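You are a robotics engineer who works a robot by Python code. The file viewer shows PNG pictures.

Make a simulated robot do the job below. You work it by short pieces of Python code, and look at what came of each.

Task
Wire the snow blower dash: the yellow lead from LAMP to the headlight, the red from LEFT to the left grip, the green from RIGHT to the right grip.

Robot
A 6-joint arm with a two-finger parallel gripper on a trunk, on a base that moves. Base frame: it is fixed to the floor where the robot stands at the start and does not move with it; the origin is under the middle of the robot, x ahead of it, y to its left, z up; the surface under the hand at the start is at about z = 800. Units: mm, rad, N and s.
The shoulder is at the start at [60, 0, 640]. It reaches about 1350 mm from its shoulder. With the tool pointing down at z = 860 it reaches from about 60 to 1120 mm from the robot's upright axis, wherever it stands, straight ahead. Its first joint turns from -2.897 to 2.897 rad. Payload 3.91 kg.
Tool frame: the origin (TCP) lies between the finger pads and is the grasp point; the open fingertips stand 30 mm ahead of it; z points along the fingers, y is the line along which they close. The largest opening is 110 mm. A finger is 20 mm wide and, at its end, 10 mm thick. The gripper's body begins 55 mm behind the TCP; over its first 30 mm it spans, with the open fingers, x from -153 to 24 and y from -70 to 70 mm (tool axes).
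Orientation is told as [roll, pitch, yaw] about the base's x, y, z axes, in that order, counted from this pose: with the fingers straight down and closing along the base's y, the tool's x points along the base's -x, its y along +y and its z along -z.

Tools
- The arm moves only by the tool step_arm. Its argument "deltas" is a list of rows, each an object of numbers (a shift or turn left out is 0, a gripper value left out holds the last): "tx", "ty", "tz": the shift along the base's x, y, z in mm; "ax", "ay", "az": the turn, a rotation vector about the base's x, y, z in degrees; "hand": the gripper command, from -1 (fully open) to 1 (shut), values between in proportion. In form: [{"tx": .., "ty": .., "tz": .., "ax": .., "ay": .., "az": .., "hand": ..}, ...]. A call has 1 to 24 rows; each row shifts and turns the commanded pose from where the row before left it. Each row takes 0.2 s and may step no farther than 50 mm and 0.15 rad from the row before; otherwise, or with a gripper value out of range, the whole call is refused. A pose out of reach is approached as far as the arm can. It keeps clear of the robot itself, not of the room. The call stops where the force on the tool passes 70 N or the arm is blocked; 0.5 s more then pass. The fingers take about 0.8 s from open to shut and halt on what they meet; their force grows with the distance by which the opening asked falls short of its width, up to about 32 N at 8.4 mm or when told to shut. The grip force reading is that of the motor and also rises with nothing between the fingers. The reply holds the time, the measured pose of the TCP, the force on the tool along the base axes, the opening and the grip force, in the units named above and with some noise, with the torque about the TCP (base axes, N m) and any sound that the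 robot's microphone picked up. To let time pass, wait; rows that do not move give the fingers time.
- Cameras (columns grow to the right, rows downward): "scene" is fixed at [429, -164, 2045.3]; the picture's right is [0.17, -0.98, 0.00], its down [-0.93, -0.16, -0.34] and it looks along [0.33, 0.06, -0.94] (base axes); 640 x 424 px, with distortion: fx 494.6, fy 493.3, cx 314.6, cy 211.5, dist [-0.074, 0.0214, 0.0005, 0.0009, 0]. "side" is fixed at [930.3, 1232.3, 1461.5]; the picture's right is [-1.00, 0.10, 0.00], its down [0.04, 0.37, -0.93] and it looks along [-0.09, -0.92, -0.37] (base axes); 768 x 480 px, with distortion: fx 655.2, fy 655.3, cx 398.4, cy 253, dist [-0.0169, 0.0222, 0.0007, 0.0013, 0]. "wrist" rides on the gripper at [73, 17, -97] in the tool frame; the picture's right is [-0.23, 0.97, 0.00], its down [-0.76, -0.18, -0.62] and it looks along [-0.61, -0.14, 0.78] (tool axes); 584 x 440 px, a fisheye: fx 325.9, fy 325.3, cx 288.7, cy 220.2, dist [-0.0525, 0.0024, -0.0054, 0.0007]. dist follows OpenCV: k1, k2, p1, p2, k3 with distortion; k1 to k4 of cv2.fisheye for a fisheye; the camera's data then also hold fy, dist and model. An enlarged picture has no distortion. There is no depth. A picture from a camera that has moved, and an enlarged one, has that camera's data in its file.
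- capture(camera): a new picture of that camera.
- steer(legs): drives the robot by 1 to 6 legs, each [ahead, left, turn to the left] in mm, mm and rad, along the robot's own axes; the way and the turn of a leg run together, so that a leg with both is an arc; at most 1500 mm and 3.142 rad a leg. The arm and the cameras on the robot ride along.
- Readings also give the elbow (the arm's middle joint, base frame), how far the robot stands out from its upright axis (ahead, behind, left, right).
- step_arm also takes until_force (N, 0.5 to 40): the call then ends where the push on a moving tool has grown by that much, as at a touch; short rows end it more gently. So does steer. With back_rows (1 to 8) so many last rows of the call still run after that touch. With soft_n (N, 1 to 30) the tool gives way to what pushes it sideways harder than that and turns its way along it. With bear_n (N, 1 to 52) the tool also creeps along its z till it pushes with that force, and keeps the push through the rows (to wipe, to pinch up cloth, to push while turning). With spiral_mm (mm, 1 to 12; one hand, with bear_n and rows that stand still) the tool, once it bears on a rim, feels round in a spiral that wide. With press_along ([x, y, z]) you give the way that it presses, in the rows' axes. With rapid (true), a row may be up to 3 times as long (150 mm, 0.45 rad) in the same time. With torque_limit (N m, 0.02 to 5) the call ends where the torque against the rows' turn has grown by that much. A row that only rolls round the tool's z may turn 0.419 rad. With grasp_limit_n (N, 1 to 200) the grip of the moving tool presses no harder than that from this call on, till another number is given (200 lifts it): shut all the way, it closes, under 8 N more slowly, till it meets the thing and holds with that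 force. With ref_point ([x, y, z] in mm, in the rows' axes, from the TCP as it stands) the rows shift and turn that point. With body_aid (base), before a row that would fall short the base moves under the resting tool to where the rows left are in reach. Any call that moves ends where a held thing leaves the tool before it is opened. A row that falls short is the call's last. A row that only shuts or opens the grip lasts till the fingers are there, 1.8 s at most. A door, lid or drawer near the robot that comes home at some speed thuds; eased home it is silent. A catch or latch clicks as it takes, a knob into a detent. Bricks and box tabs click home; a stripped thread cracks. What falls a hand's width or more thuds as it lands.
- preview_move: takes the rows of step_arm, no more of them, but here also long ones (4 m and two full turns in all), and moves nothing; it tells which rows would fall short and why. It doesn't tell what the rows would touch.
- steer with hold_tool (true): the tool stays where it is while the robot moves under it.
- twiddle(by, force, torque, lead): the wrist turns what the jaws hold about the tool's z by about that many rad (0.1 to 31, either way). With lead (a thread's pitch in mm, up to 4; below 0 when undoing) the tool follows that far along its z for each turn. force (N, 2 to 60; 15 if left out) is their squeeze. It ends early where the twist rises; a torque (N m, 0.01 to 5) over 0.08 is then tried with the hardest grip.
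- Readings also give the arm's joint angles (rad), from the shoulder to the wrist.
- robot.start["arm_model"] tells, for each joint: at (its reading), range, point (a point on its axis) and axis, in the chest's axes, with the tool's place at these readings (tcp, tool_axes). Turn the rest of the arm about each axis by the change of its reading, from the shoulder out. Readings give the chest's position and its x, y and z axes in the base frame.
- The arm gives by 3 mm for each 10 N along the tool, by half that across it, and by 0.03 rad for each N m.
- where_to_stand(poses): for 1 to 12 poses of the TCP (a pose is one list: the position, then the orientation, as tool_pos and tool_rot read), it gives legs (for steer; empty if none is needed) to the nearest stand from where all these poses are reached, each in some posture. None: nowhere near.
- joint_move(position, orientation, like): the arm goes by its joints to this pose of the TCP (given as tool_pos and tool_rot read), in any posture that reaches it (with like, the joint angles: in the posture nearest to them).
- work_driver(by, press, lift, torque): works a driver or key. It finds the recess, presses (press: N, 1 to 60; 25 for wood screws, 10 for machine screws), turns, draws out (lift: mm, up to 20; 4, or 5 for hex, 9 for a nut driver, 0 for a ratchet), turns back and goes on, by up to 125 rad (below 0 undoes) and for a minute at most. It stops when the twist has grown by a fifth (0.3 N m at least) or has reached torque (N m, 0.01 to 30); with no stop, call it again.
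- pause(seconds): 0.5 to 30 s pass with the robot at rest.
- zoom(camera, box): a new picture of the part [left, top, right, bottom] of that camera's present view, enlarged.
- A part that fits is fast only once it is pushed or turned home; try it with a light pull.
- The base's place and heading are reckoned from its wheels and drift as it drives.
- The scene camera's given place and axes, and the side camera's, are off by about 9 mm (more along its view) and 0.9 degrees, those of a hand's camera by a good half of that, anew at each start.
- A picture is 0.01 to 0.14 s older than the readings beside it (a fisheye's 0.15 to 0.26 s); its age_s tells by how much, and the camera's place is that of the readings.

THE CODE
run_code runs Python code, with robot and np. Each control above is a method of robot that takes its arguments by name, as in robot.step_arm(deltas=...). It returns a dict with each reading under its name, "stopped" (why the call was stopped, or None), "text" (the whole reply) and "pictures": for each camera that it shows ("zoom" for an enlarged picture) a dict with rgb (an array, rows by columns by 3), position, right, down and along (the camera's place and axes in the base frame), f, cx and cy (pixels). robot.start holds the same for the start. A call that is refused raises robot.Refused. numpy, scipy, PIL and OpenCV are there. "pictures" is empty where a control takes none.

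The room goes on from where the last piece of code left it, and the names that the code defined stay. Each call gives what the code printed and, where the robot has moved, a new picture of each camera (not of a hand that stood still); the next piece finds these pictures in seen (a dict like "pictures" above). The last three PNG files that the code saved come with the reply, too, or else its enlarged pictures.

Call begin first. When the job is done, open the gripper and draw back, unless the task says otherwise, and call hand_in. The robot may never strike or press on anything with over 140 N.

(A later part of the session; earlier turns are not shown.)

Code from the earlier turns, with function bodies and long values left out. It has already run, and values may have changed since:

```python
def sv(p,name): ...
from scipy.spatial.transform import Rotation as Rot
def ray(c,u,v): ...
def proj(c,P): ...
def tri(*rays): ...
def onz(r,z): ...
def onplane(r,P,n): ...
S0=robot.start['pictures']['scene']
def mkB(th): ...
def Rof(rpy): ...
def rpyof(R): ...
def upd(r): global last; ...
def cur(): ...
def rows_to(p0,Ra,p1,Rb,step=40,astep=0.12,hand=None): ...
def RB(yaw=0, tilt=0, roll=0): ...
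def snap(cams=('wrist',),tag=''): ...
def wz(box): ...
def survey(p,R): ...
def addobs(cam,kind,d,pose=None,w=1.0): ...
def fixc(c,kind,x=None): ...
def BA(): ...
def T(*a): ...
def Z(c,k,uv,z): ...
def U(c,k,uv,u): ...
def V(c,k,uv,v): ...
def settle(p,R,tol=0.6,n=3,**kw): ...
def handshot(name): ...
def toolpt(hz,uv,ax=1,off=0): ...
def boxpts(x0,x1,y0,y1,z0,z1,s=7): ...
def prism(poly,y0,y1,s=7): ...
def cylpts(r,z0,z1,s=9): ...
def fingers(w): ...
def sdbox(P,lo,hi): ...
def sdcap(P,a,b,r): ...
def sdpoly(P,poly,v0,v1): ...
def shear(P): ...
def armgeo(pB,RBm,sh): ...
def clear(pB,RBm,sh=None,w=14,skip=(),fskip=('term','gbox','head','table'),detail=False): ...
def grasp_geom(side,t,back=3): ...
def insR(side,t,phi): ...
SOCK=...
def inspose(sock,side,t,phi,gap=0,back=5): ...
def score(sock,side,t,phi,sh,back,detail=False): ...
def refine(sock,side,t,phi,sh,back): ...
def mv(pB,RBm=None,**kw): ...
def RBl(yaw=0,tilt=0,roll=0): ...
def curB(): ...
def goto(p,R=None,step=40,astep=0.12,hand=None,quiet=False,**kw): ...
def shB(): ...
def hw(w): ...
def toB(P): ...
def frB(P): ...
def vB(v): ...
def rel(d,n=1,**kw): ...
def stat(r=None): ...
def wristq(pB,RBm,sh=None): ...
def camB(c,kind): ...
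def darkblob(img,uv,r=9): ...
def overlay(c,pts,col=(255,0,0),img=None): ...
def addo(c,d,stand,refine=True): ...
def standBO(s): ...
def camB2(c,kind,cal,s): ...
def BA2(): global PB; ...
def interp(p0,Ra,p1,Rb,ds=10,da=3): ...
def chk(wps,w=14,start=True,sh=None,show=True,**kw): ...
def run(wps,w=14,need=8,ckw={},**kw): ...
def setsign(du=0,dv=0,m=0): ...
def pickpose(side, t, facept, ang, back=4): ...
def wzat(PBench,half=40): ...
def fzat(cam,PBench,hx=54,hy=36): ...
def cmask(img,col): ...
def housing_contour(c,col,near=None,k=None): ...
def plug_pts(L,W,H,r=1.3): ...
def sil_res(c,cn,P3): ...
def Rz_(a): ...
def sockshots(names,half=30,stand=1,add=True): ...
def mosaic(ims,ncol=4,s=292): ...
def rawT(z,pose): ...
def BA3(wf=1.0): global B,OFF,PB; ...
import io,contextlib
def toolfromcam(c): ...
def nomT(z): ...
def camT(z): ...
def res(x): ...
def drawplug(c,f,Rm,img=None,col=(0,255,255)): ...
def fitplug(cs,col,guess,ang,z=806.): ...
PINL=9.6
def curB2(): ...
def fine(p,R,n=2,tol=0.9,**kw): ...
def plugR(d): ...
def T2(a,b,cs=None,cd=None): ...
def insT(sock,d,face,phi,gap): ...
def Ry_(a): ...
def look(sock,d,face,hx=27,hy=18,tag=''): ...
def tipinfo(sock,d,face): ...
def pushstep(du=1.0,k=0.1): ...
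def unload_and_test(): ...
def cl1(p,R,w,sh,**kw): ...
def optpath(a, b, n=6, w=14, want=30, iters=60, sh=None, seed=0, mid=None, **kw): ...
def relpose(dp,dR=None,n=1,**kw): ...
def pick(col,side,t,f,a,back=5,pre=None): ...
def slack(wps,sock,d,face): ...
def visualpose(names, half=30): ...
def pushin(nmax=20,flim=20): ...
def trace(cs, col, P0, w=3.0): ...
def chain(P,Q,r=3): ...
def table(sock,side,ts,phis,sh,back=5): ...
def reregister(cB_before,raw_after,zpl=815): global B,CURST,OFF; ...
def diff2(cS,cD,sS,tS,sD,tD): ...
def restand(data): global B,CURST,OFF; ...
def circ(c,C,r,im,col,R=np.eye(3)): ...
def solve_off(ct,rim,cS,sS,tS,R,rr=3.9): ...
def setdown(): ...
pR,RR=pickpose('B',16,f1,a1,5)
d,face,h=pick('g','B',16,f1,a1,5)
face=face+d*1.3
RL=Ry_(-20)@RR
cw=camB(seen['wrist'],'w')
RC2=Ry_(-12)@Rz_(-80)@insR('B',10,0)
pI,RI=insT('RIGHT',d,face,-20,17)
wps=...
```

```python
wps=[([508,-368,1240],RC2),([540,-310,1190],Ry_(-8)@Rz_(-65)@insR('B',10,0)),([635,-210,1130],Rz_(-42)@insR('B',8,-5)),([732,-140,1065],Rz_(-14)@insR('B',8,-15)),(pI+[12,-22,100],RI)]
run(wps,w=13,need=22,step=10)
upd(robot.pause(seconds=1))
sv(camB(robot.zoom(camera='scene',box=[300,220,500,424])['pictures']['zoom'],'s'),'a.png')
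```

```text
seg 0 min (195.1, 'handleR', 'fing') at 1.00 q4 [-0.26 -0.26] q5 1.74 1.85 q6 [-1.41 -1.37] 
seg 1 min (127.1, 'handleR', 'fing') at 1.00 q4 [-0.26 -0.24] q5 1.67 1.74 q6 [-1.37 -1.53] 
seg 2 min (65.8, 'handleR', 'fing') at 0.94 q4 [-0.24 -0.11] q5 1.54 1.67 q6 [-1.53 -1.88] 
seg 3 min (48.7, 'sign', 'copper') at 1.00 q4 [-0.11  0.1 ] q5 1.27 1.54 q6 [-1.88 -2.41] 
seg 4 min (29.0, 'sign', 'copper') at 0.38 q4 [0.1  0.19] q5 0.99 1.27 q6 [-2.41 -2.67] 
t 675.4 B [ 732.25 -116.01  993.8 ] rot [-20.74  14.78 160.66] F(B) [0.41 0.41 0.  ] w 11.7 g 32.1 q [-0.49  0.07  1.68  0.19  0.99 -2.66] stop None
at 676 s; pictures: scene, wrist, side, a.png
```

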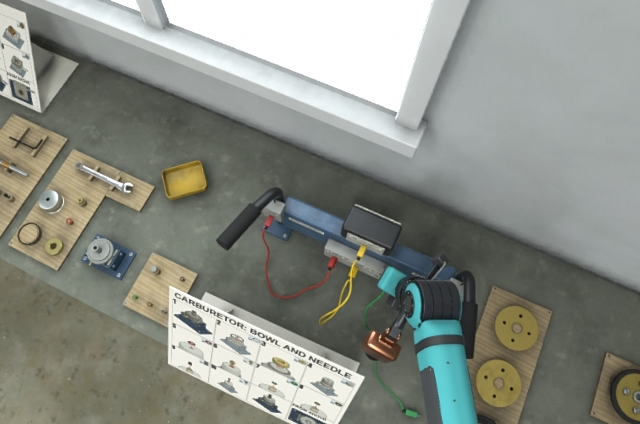

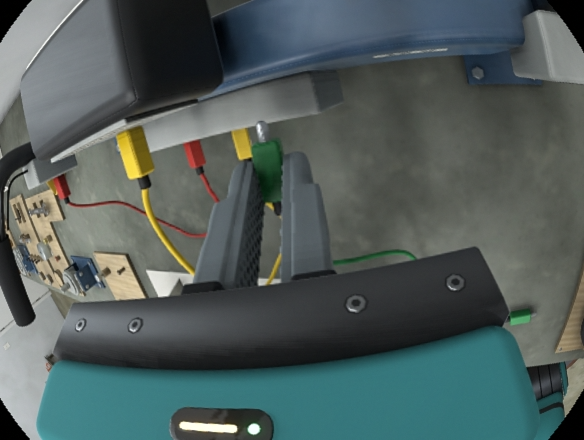

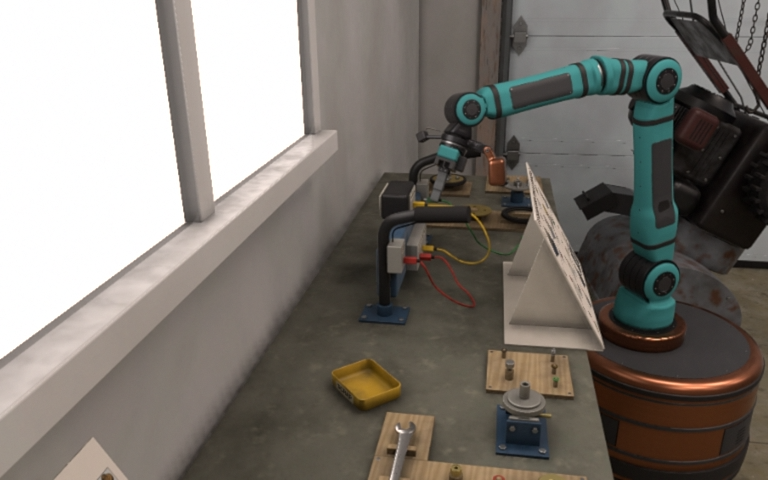

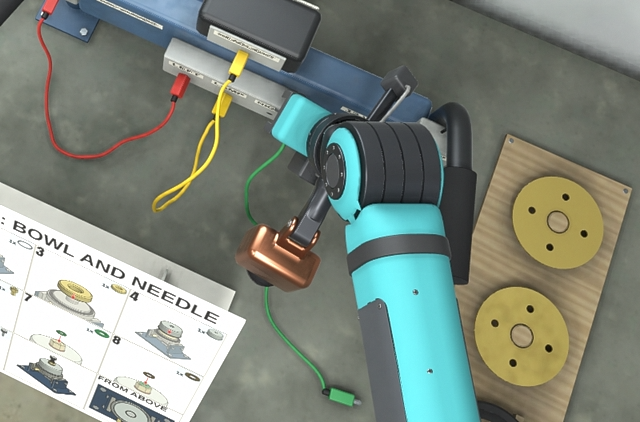

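```python
sock='RIGHT'
run([(pI+[2,-10,45],RI),(pI,RI)],w=13,need=15,step=10,until_force=4)
fine(pI,RI)
cS,cD,h=look(sock,d,face)
```

```text
seg 0 min (35.2, 'ylead', 'palm') at 1.00 q4 [0.19 0.19] q5 0.89 0.99 q6 [-2.66 -2.66] 
seg 1 min (21.5, 'ylead', 'palm') at 0.60 q4 [0.19 0.2 ] q5 0.8 0.89 q6 [-2.66 -2.66] 
t 681.7 B [721.59 -96.38 893.6 ] rot [-20.17  15.01 160.71] F(B) [-0.5  0.8 -0.7] w 11.7 g 32.2 q [-0.53  0.09  1.83  0.18  0.81 -2.65] stop None
fine err [-0.39  0.16  0.3 ] [ 0.04 -0.1  -0.18]
tip-sock [-7.72  0.07  0.36] axis [ 1. -0.  0.]
at 684 s; pictures: scene, wrist, side, a.png, b.png, c.png
```

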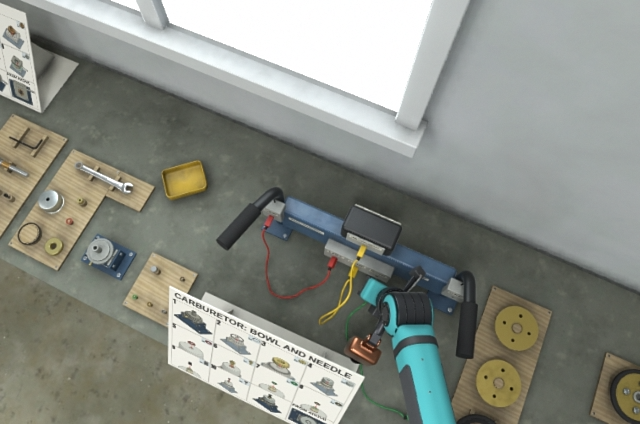

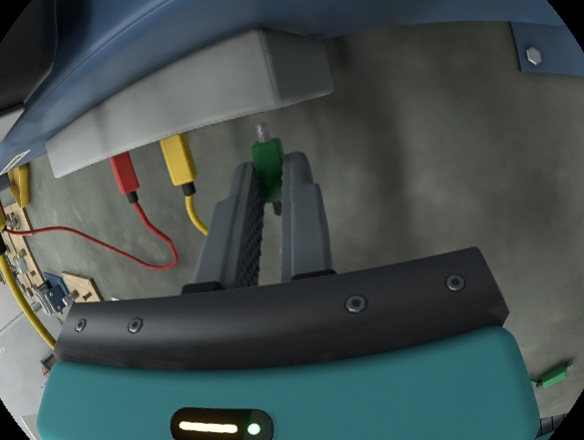

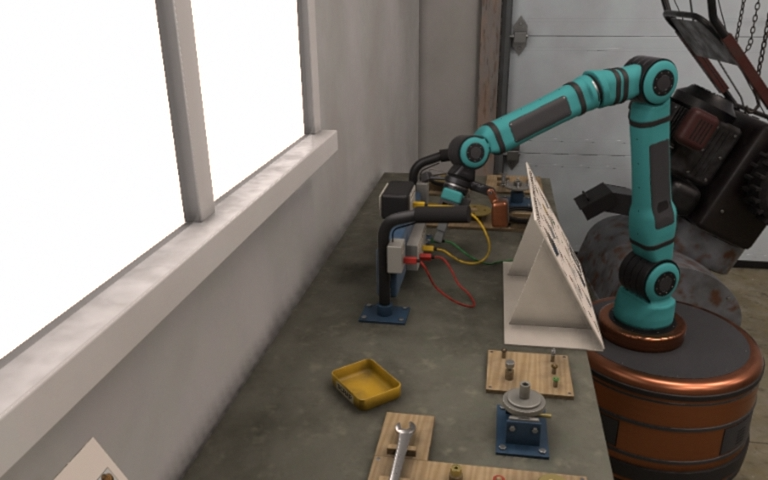

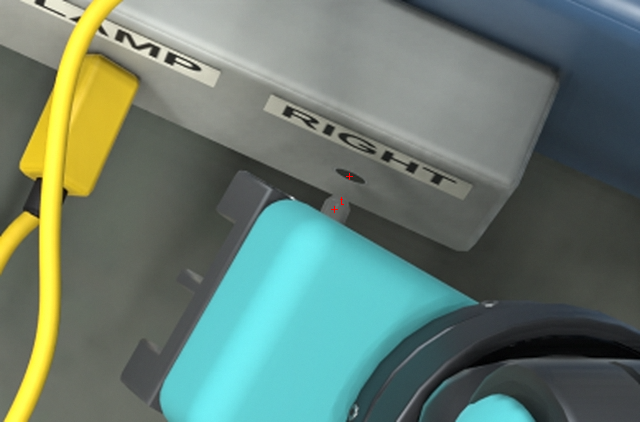

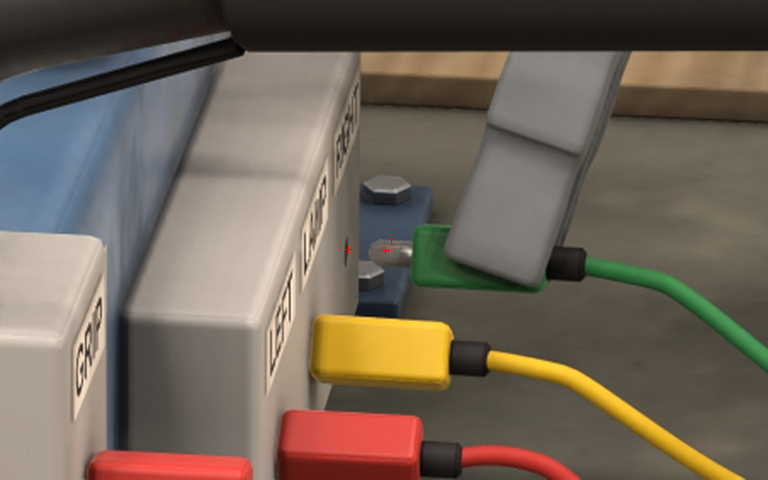

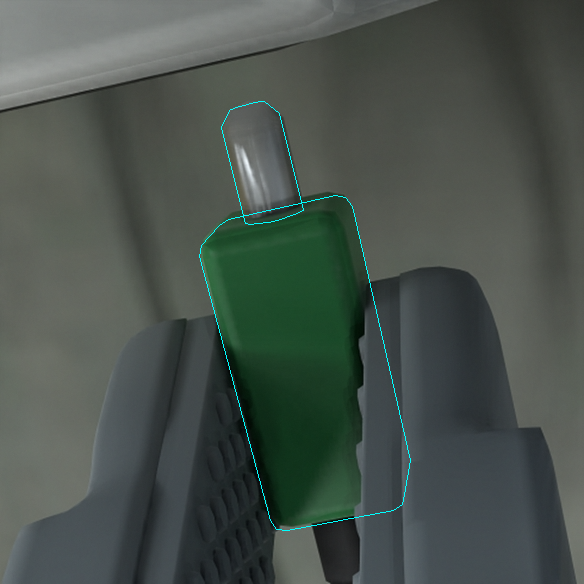

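```python
e=diff2(cS,cD,(350,176),(340,197),(346,251),(370,252))
rel([1.5,-e[1],-e[2]],1)
r=rel([6,0,0],6,until_force=4); upd(robot.pause(seconds=0.5)); tipinfo(sock,d,face)
ok=pushin()
sv(fzat('side',SOCK[sock]-[10,0,0],27,18),'a.png')
```

```text
tip-sock [-5.02  0.18  0.1 ]
face-sock [-11.94   0.24   0.57] F [ 0.4  -0.13  1.7 ] T [-0.01 -0.05  0.02] []
face-sock [-11.96   0.21   0.71] F [-1.58 -0.21 -0.27] T [-0.03  0.01  0.04] []
face-sock [-11.87   0.16   1.67] F [-2.55 -0.11 -1.3 ] T [-0.03  0.09 -0.01] []
face-sock [-11.41   0.15   1.62] F [-3.47 -0.24  0.23] T [0.05 0.06 0.01] []
face-sock [-11.27  -0.31   1.19] F [-3.25  1.18  0.  ] T [ 0.08 -0.01  0.05] []
face-sock [-9.19  0.03  0.76] F [-5.14 -1.1  -1.13] T [-0.05  0.18  0.  ] []
face-sock [-8.73  0.15  0.84] F [-6.92 -1.48 -1.68] T [-0.07  0.22  0.  ] []
face-sock [-8.9   0.46  1.16] F [-8.5   0.37 -1.25] T [-0.    0.26  0.09] []
face-sock [-7.38 -0.3   0.36] F [-10.47   0.47   0.46] T [0.03 0.26 0.11] []
face-sock [-5.68  0.93  0.8 ] F [-10.78   0.     0.47] T [-0.    0.17  0.09] []
face-sock [-5.34  0.8   0.8 ] F [-8.74  1.46  0.78] T [-0.01  0.2   0.11] []
face-sock [-3.89 -0.9   0.4 ] F [-8.77  0.41  0.42] T [0.01 0.21 0.12] ['heard: snap']
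face-sock [-2.79  0.72  0.76] F [-11.09  -0.44   0.92] T [-0.04  0.24  0.13] []
face-sock [-2.84  0.64  0.69] F [-13.76  -0.58   0.64] T [0.03 0.31 0.11] []
face-sock [-2.85  0.68  0.71] F [-18.91   0.49   0.65] T [-0.01  0.44  0.18] []
snap True
at 699 s; pictures: scene, wrist, side, a.png
```

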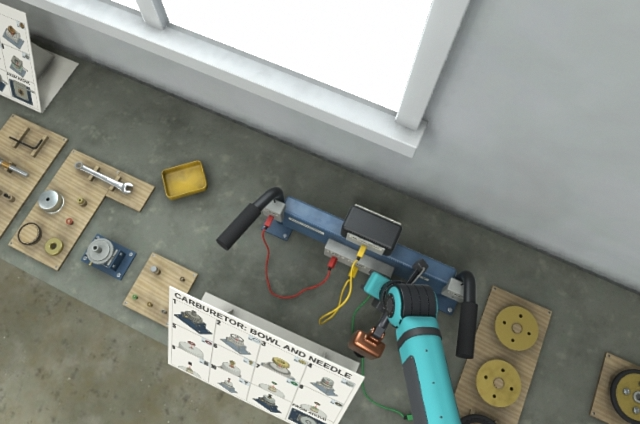

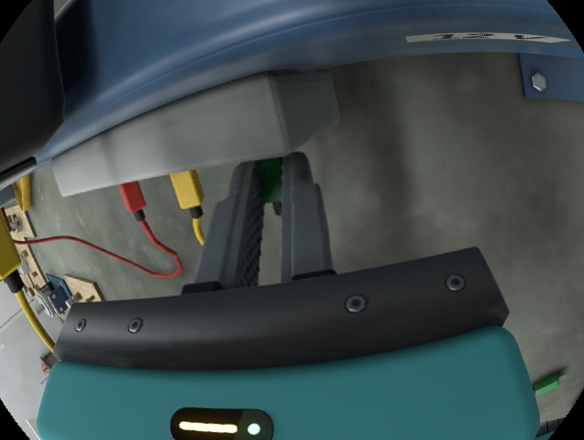

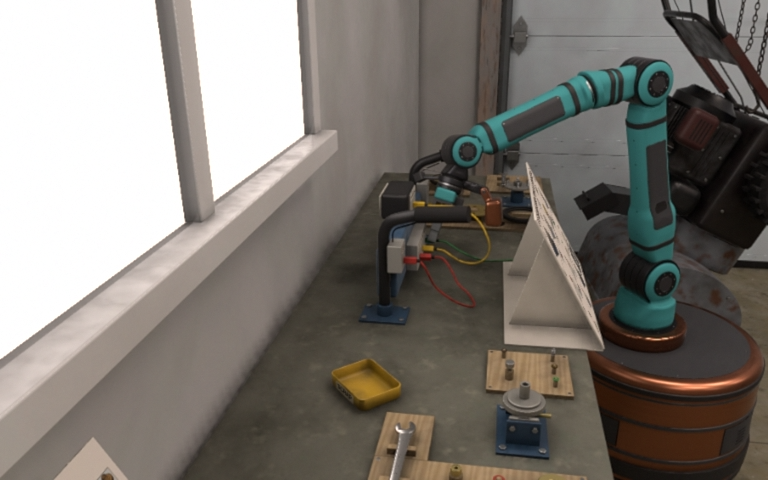

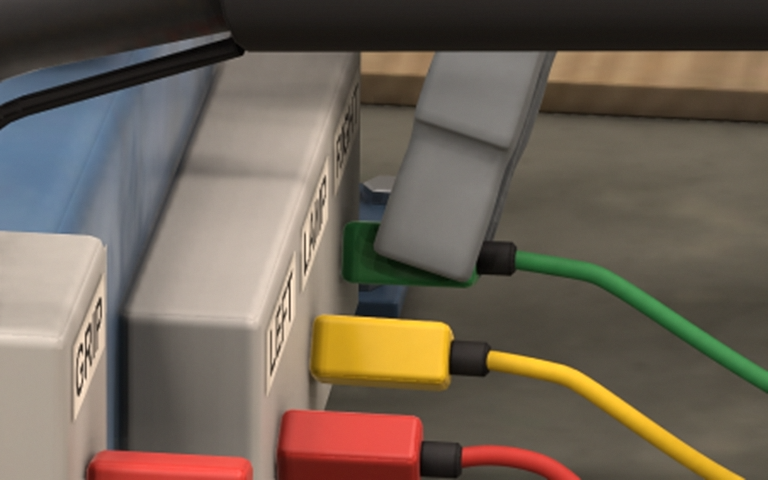

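```python
with contextlib.redirect_stdout(io.StringIO()) as fo: unload_and_test()
print('\n'.join(fo.getvalue().split('\n')[-7:]))
upd(robot.step_arm(deltas=[dict(hand=hw(16)),dict(hand=hw(22)),dict(hand=hw(28))])); upd(robot.pause(seconds=0.6)); stat()
p,R=curB()
run([(p-R[:,2]*22,R),(pI+[8,-16,60],RI),(pI+[14,-22,110],RI)],w=28,need=12,step=10,until_force=5)
run([(pI+[14,-22,240],RI),([680,-160,1170],RBl(100,0)),([700,-200,1170],RBl(20,0))],w=30,hand=hw(30),step=25,need=20)
cs=[camB(robot.zoom(camera='scene',box=[385,388,439,424])['pictures']['zoom'],'s')]; sv(cs[0],'a.png'); sv(fzat('side',SOCK['RIGHT']-[15,0,0],27,18),'b.png')
```

```text
face-sock [-2.76  0.65  0.69] F [-7.75  2.45 -1.4 ] T [0.04 0.24 0.12] []
face-sock [-2.76  0.54  0.64] F [-4.24  1.2  -1.44] T [-0.    0.13  0.1 ] []
face-sock [-2.81  0.59  0.62] F [2.1  3.05 0.86] T [ 0.06 -0.08  0.12] []
face-sock [-2.92  0.61  0.61] F [3.63 1.37 1.36] T [ 0.06 -0.13  0.02] []
face-sock [-2.92  0.66  0.61] F [4.27 0.86 0.95] T [ 0.03 -0.11  0.  ] []
face-sock [-2.96  0.62  0.64] F [ 0.25 -1.36 -1.31] T [-0.04  0.03 -0.02] []

t 708.5 B [734.86 -94.68 894.7 ] rot [-20.74  15.13 160.6 ] F(B) [-0.23  0.05 -0.07] w 27.9 g 0.1 q [-0.52  0.11  1.8   0.2   0.81 -2.67] stop None
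seg 0 min (21.5, 'ylead', 'fing') at 0.00 q4 [0.2 0.2] q5 0.81 0.84 q6 [-2.67 -2.67] 
seg 1 min (24.4, 'ylead', 'palm') at 0.00 q4 [0.2  0.19] q5 0.84 0.92 q6 [-2.67 -2.67] 
seg 2 min (34.8, 'dash', 'fing') at 0.83 q4 [0.19 0.19] q5 0.92 1.01 q6 [-2.67 -2.66] 
t 714.6 B [ 738.54 -117.77 1003.  ] rot [-20.74  15.07 160.6 ] F(B) [-0.7  -0.07  0.5 ] w 27.9 g 0.1 q [-0.48  0.07  1.66  0.19  1.01 -2.66] stop None
seg 0 min (31.6, 'dash', 'fing') at 0.00 q4 [0.19 0.17] q5 1.01 1.24 q6 [-2.67 -2.62] 
seg 1 min (89.5, 'sign', 'copper') at 0.00 q4 [ 0.17 -0.  ] q5 1.24 1.77 q6 [-2.62 -1.22] 
seg 2 min (94.4, 'handleR', 'fing') at 1.00 q4 [0. 0.] q5 1.77 1.77 q6 [-1.22  0.11] 
t 722.0 B [ 702.65 -200.96 1171.9 ] rot [-0.06  0.34  6.36] F(B) [ 2.13  0.11 -0.8 ] w 29.6 g 0.1 q [-0.45  0.13  1.24 -0.    1.78  0.11] stop None
at 722 s; pictures: scene, wrist, side, a.png, b.png
```

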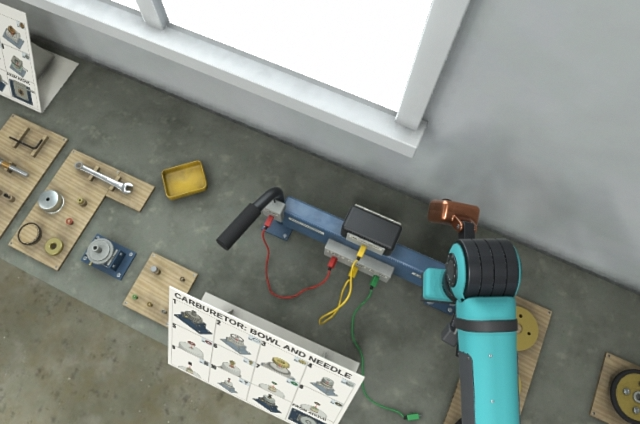

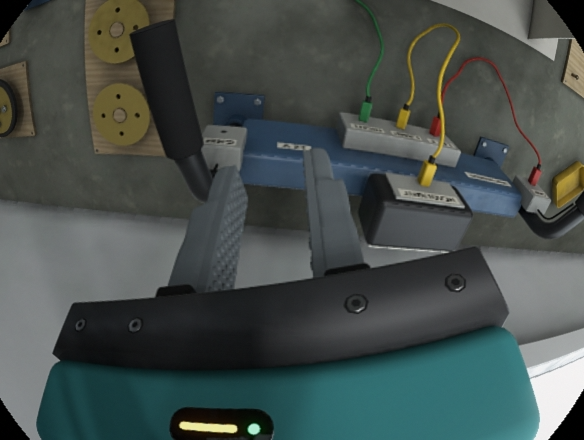

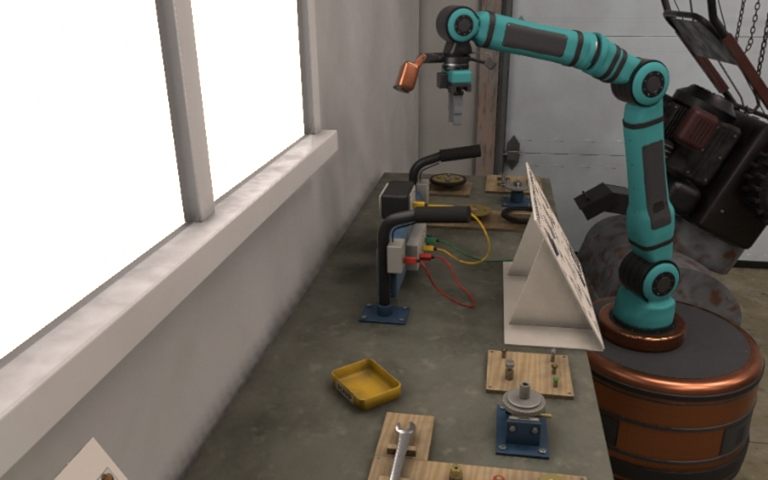

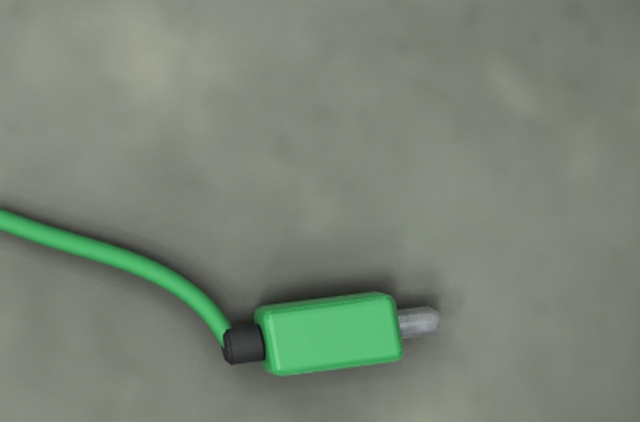

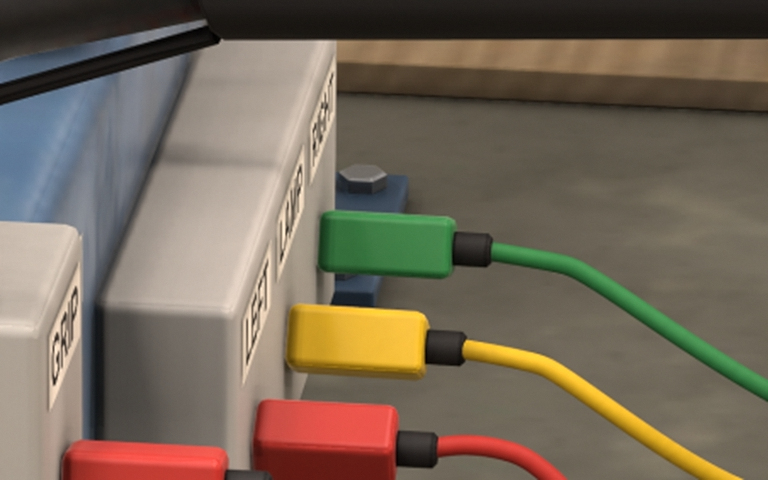

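```python
g=onz(ray(cs[0],400,326),806); f2,a2=fitplug(cs,'g',g,-60)
pP,RP=pickpose('A',5,f2,a2,5.5); print(pP,clear(pP,RP,shB(),w=30,detail=True))
d,n,face=grasp_geom('A',5,5.5)
pG,RG=insT('GR',d,face,-78,17); print(pG,RG[:,2])
Rh=Rot.from_rotvec(Rot.from_matrix(RG@RP.T).as_rotvec()*0.5).as_matrix()@RP
up=[(pP+[0,-3,45],RP),([530,-302,905],Rh),([570,-302,935],RG),(pG+[-40,-10,0],RG),(pG,RG)]
slack(up,'RIGHT',d,face)
chk([(pP,RP)]+up,w=13,start=False)
run([([550,-290,1170],RBl(-60,0)),(pP+[-8,-8,250],Rz_(-15)@RP),(pP+[-8,-8,70],Rz_(-15)@RP),(pP+[0,0,18],RP)],w=30,step=15,need=20)
```

```text
plug [ 512.48 -306.31  -58.29] rms 0.2473033149593525
[ 502.98 -290.93  831.26] [(44.5, 'sign', 'cam'), (56.4, 'boardR', 'copper'), (83.0, 'table', 'palm'), (85.8, 'handleR', 'wrist')]
[ 740.09 -283.93  937.45] [ 0.09  0.97 -0.21]
span [304, 283, 265, 198, 184]
seg 0 min (44.0, 'sign', 'cam') at 0.20 q4 [-0.1  -0.09] q5 1.13 1.22 q6 [1.57 1.56] 
seg 1 min (45.8, 'sign', 'cam') at 0.00 q4 [-0.09  0.71] q5 0.91 1.22 q6 [1.56 0.43] 
seg 2 min (55.8, 'boardR', 'palm') at 1.00 q4 [0.71 1.42] q5 0.92 1.41 q6 [ 0.43 -0.57] 
seg 3 min (41.1, 'handleR', 'palm') at 0.86 q4 [1.42 1.43] q5 1.4 1.41 q6 [-0.57 -0.56] 
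seg 4 min (34.7, 'dash', 'fing') at 1.00 q4 [1.43 1.44] q5 1.38 1.4 q6 [-0.56 -0.54] 
seg 0 min (79.2, 'handleR', 'fing') at 0.44 q4 [-0.  0.] q5 1.75 1.78 q6 [0.11 1.48] 
seg 1 min (92.0, 'handleR', 'fing') at 0.36 q4 [ 0.   -0.09] q5 1.62 1.75 q6 [1.48 1.78] 
seg 2 min (47.1, 'sign', 'cam') at 1.00 q4 [-0.09 -0.09] q5 1.29 1.62 q6 [1.78 1.81] 
seg 3 min (42.8, 'sign', 'cam') at 1.00 q4 [-0.09 -0.1 ] q5 1.16 1.29 q6 [1.81 1.57] 
t 731.3 B [ 502.04 -290.81  849.6 ] rot [ -0.06  -5.1  -71.68] F(B) [-1.04  0.05  0.1 ] w 29.6 g 0.1 q [-0.51 -0.24  2.21 -0.09  1.17  1.57] stop None
at 731 s; pictures: scene, wrist, side
```

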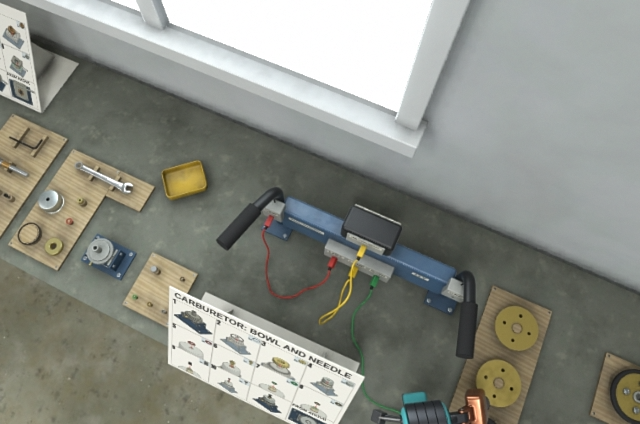

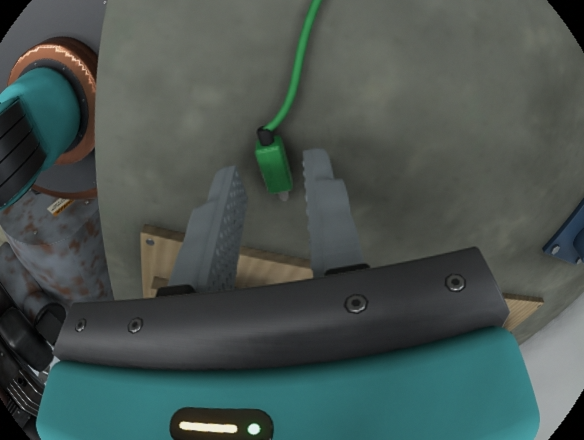

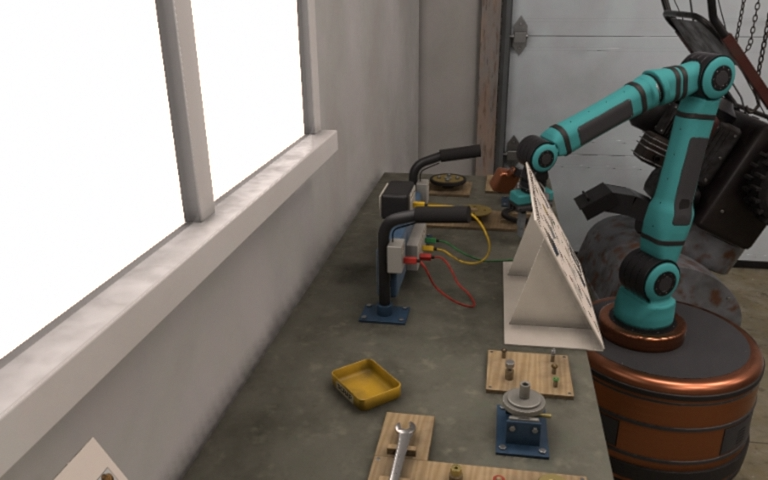

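```python
d,face,h=pick('g','A',5,f2,a2,5.5); print(d,face)
```

```text
plug [ 512.63 -310.68  -58.28] rms 0.9314888496047307
clear [(48.7, 'sign', 'cam'), (53.4, 'boardR', 'fing')]
t 736.0 B [ 503.6  -293.83  831.7 ] rot [  0.34  -5.1  -72.42] F(B) [-0.82  0.83  0.9 ] w 29.6 g 0.1 q [-0.5  -0.23  2.24 -0.1   1.12  1.57] stop stopped in row 9: the force on the tool changed by as much as was asked; the commanded pose now lies on the row's line, as far along as the tool got
fingertip low [800.48 802.23 800.27 802.02]
t 738.5 B [ 503.04 -294.07  832.5 ] rot [  0.23  -4.98 -72.42] F(B) [-0.02 -0.11  0.05] w 12.1 g 31.9 q [-0.5  -0.23  2.24 -0.1   1.12  1.57] stop None
[-1.    0.    0.09] [-15.81   0.    26.74]
at 740 s; pictures: scene, wrist, side, a.png
```

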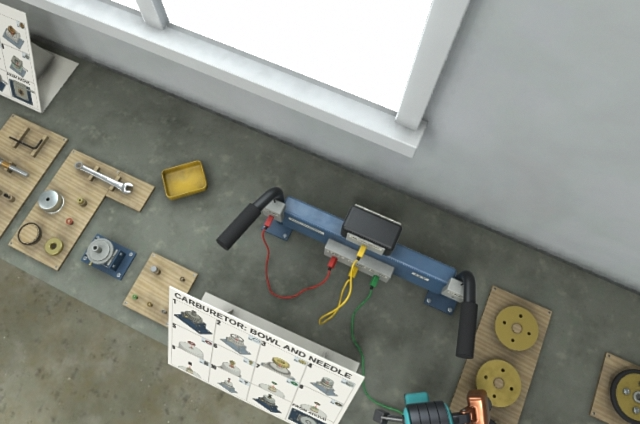

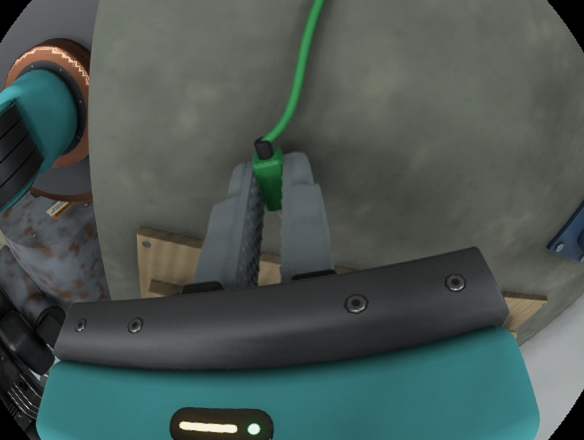

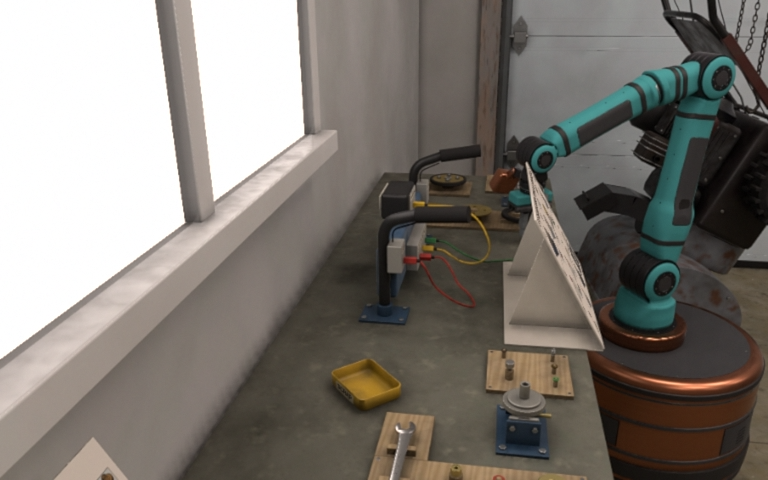

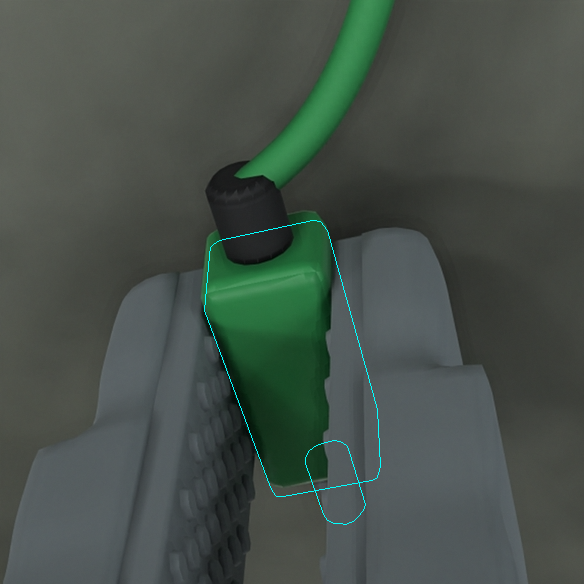

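```python
face=face-d*1.0; sock='GR'
pG,RG=insT('GR',d,face,-78,18)
up=[(pP+[6,-3,45],RP),([535,-302,905],Rh),([575,-302,935],RG),(pG+[-40,-10,0],RG)]
run(up,w=13,need=20,step=10,astep=0.07)
run([(pG,RG)],w=13,need=20,step=8,until_force=4)
fine(pG,RG)
cS,cD,h=look(sock,d,face)
z=wz([240,180,320,260]); ct=camT(z); p,R=curB2(); tipT=face+d*PINL
im=np.clip(z['rgb']*1.5,0,255).astype(np.uint8); circ(ct,tipT+d*8,3.9,im,(255,0,0),plugR(d)); sv(im,'c.png')
```

```text
seg 0 min (45.6, 'sign', 'cam') at 1.00 q4 [-0.09 -0.09] q5 1.15 1.21 q6 [1.57 1.55] 
seg 1 min (45.6, 'sign', 'cam') at 0.00 q4 [-0.09  0.71] q5 0.91 1.21 q6 [1.55 0.43] 
seg 2 min (55.8, 'boardR', 'palm') at 1.00 q4 [0.71 1.42] q5 0.92 1.41 q6 [ 0.43 -0.57] 
seg 3 min (41.2, 'handleR', 'palm') at 0.85 q4 [1.42 1.43] q5 1.39 1.41 q6 [-0.57 -0.56] 
t 750.0 B [ 699.36 -293.69  938.3 ] rot [ 77.69  -1.2  -18.74] F(B) [-0.14  0.17  0.1 ] w 12.1 g 31.9 q [ 0.02  0.04  2.08  1.43  1.39 -0.55] stop None
seg 0 min (34.7, 'dash', 'fing') at 1.00 q4 [1.43 1.44] q5 1.38 1.39 q6 [-0.55 -0.54] 
t 752.2 B [ 739.82 -284.01  937.8 ] rot [ 78.27  -1.03 -18.62] F(B) [ 0.12 -0.07  0.2 ] w 12.1 g 31.9 q [ 0.01  0.1   2.01  1.44  1.39 -0.54] stop None
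fine err [-0.1  -0.31  0.19] [ 0.19  0.04 -0.07]
tip-sock [-8.48 -0.32  0.25] axis [ 1. -0. -0.]
at 753 s; pictures: scene, wrist, side, a.png, b.png, c.png
```

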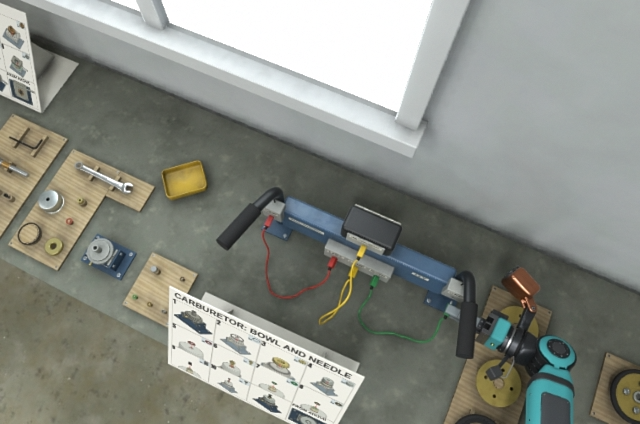

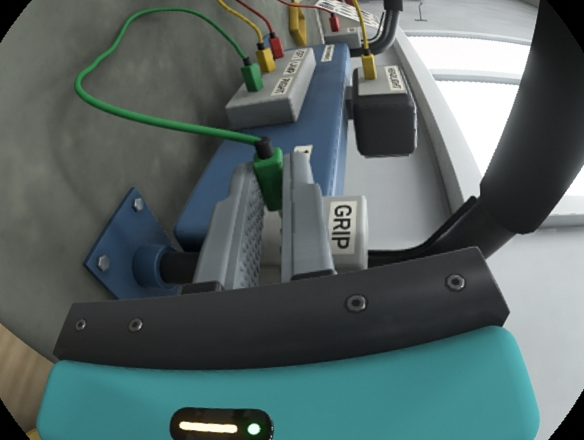

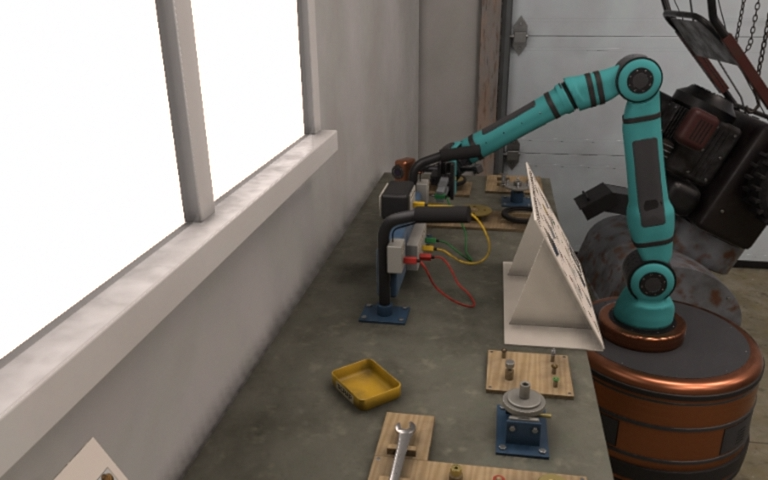

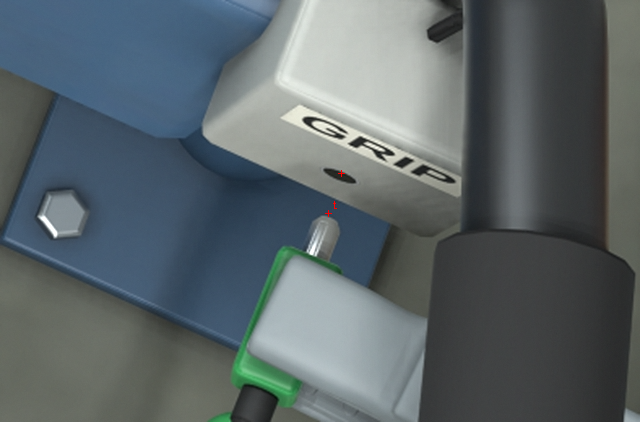

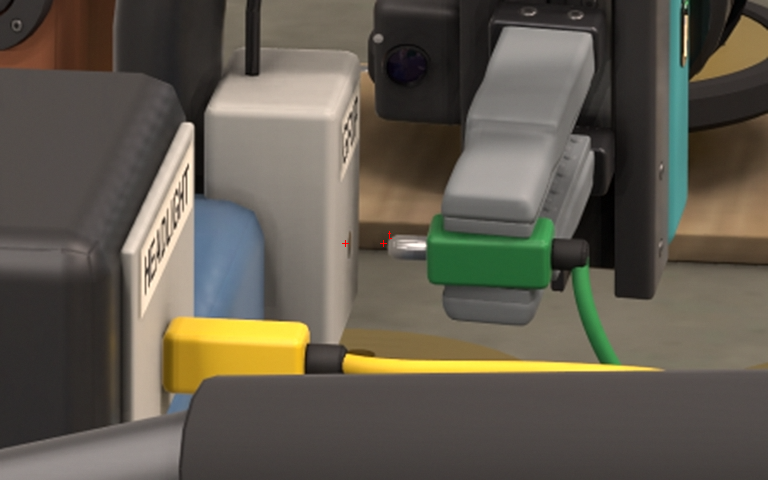

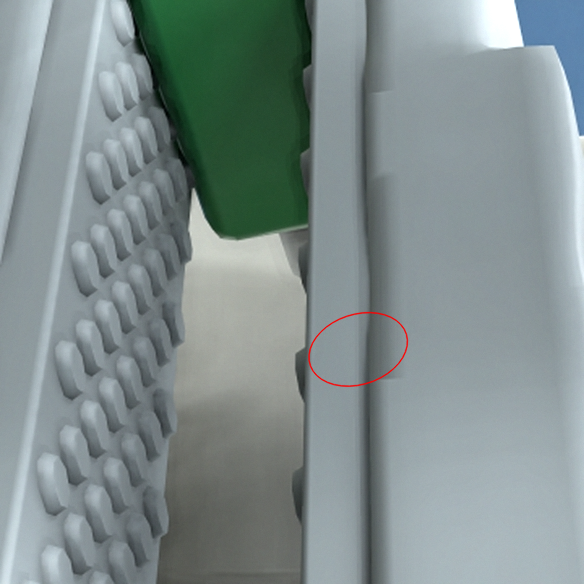

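```python
e=diff2(cS,cD,(339,176),(328,218),(349,245),(389,246))
rel([-e[0]-3,-e[1],-e[2]],2); upd(robot.pause(seconds=0.6))
cS,cD,h=look(sock,d,face)
```

```text
tip-sock [-8.81 -0.83 -0.12]
tip-sock [-2.43 -0.7   0.56] axis [ 1. -0. -0.]
at 755 s; pictures: scene, wrist, side, a.png, b.png, c.png
```

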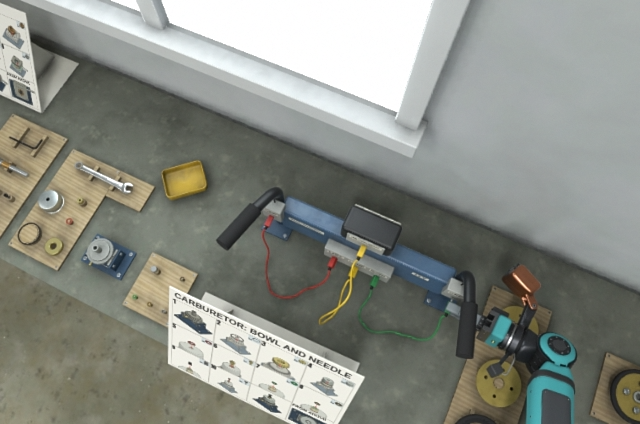

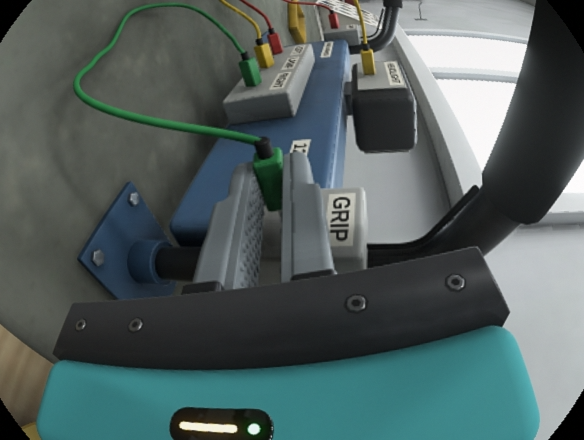

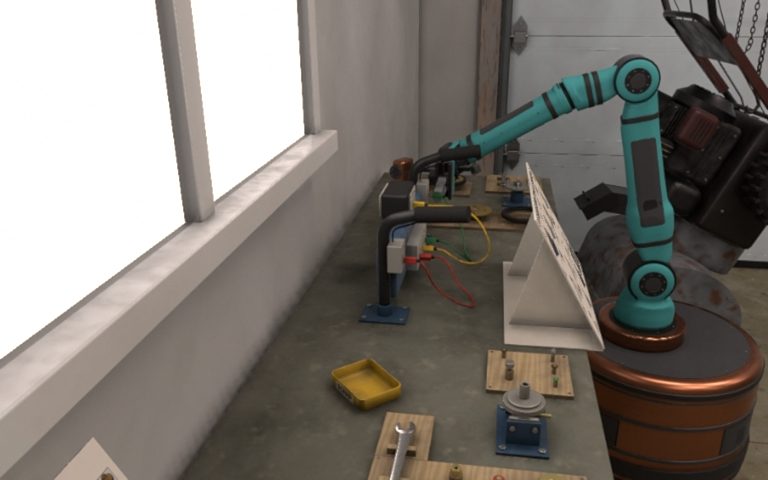

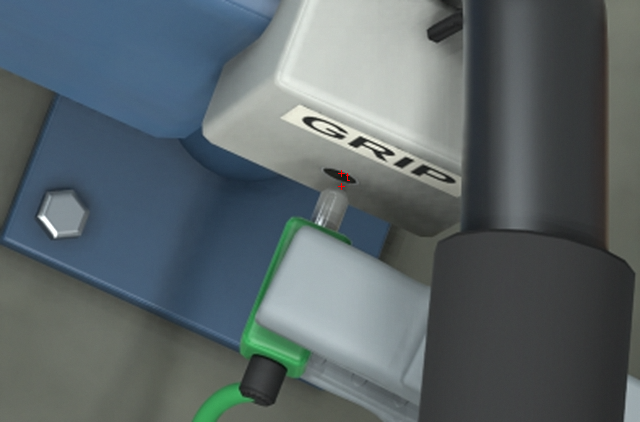

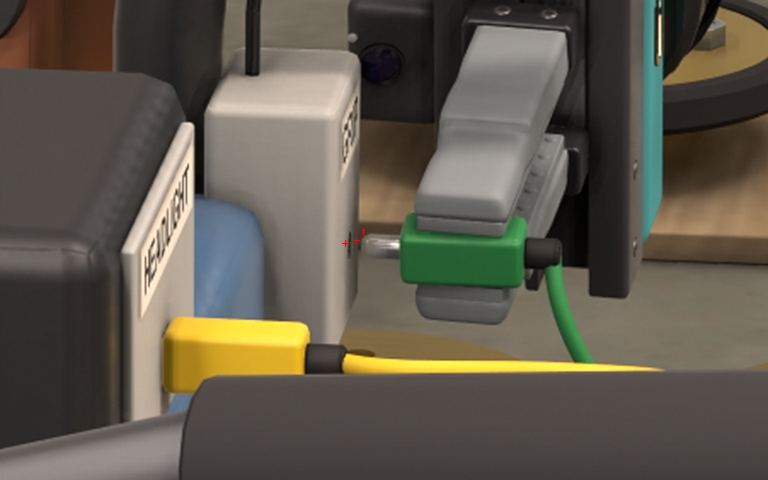

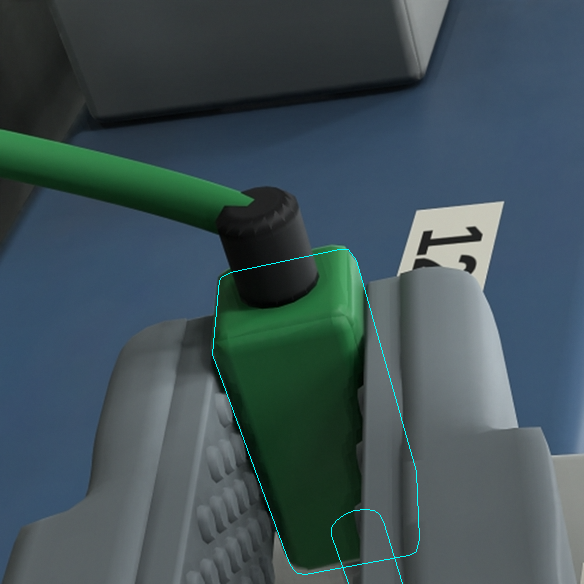

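```python
e=diff2(cS,cD,(339,176),(336,190),(349,245),(362,245))
rel([0.8,-e[1],-e[2]],1)
r=rel([5,0,0],5,until_force=4); upd(robot.pause(seconds=0.5)); tipinfo(sock,d,face)
ok=pushin()
sv(fzat('side',SOCK[sock]-[10,0,0],27,18),'a.png')
```

```text
tip-sock [-2.87 -0.39 -0.  ]
face-sock [-10.21   0.29   0.78] F [0.23 1.09 2.11] T [ 0.06 -0.09  0.04] []
face-sock [-8.99  0.77 -0.37] F [-1.31  0.21  1.34] T [ 0.06 -0.03  0.07] []
face-sock [-9.29  0.7   0.33] F [-1.84 -0.03  1.32] T [ 0.02 -0.05  0.04] []
face-sock [-7.08  0.25  0.82] F [-4.02 -0.4   1.22] T [0.01 0.02 0.09] []
face-sock [-6.11 -0.34  0.62] F [-5.17 -1.05  1.08] T [0.01 0.01 0.06] []
face-sock [-6.11  0.58  1.43] F [-7.05  0.42  1.06] T [0.02 0.03 0.21] []
face-sock [-5.72  0.51  1.42] F [-8.73  0.94  1.06] T [0.03 0.03 0.24] []
face-sock [-5.57  1.06  1.63] F [-10.84  -0.6   -1.43] T [-0.05  0.1   0.23] []
face-sock [-5.14  0.99  1.63] F [-11.79  -0.57   0.65] T [-0.03  0.05  0.28] []
face-sock [-2.18  0.73 -0.19] F [-9.06  0.77 -1.44] T [-0.05  0.05  0.24] ['heard: snap']
face-sock [-2.21  0.75 -0.21] F [-8.23  0.76 -1.65] T [-0.02  0.1   0.24] []
face-sock [-0.65  1.13  0.99] F [-9.19  1.53 -1.76] T [-0.03  0.09  0.25] []
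face-sock [-0.48  1.19  0.99] F [-11.76  -0.32  -2.44] T [-0.06  0.1   0.29] []
face-sock [-0.42  1.18  1.01] F [-13.47   0.81   0.72] T [0.02 0.   0.44] []
face-sock [-0.4   1.17  0.95] F [-17.96   0.67   0.79] T [-0.02  0.07  0.5 ] []
snap True
at 770 s; pictures: scene, wrist, side, a.png
```

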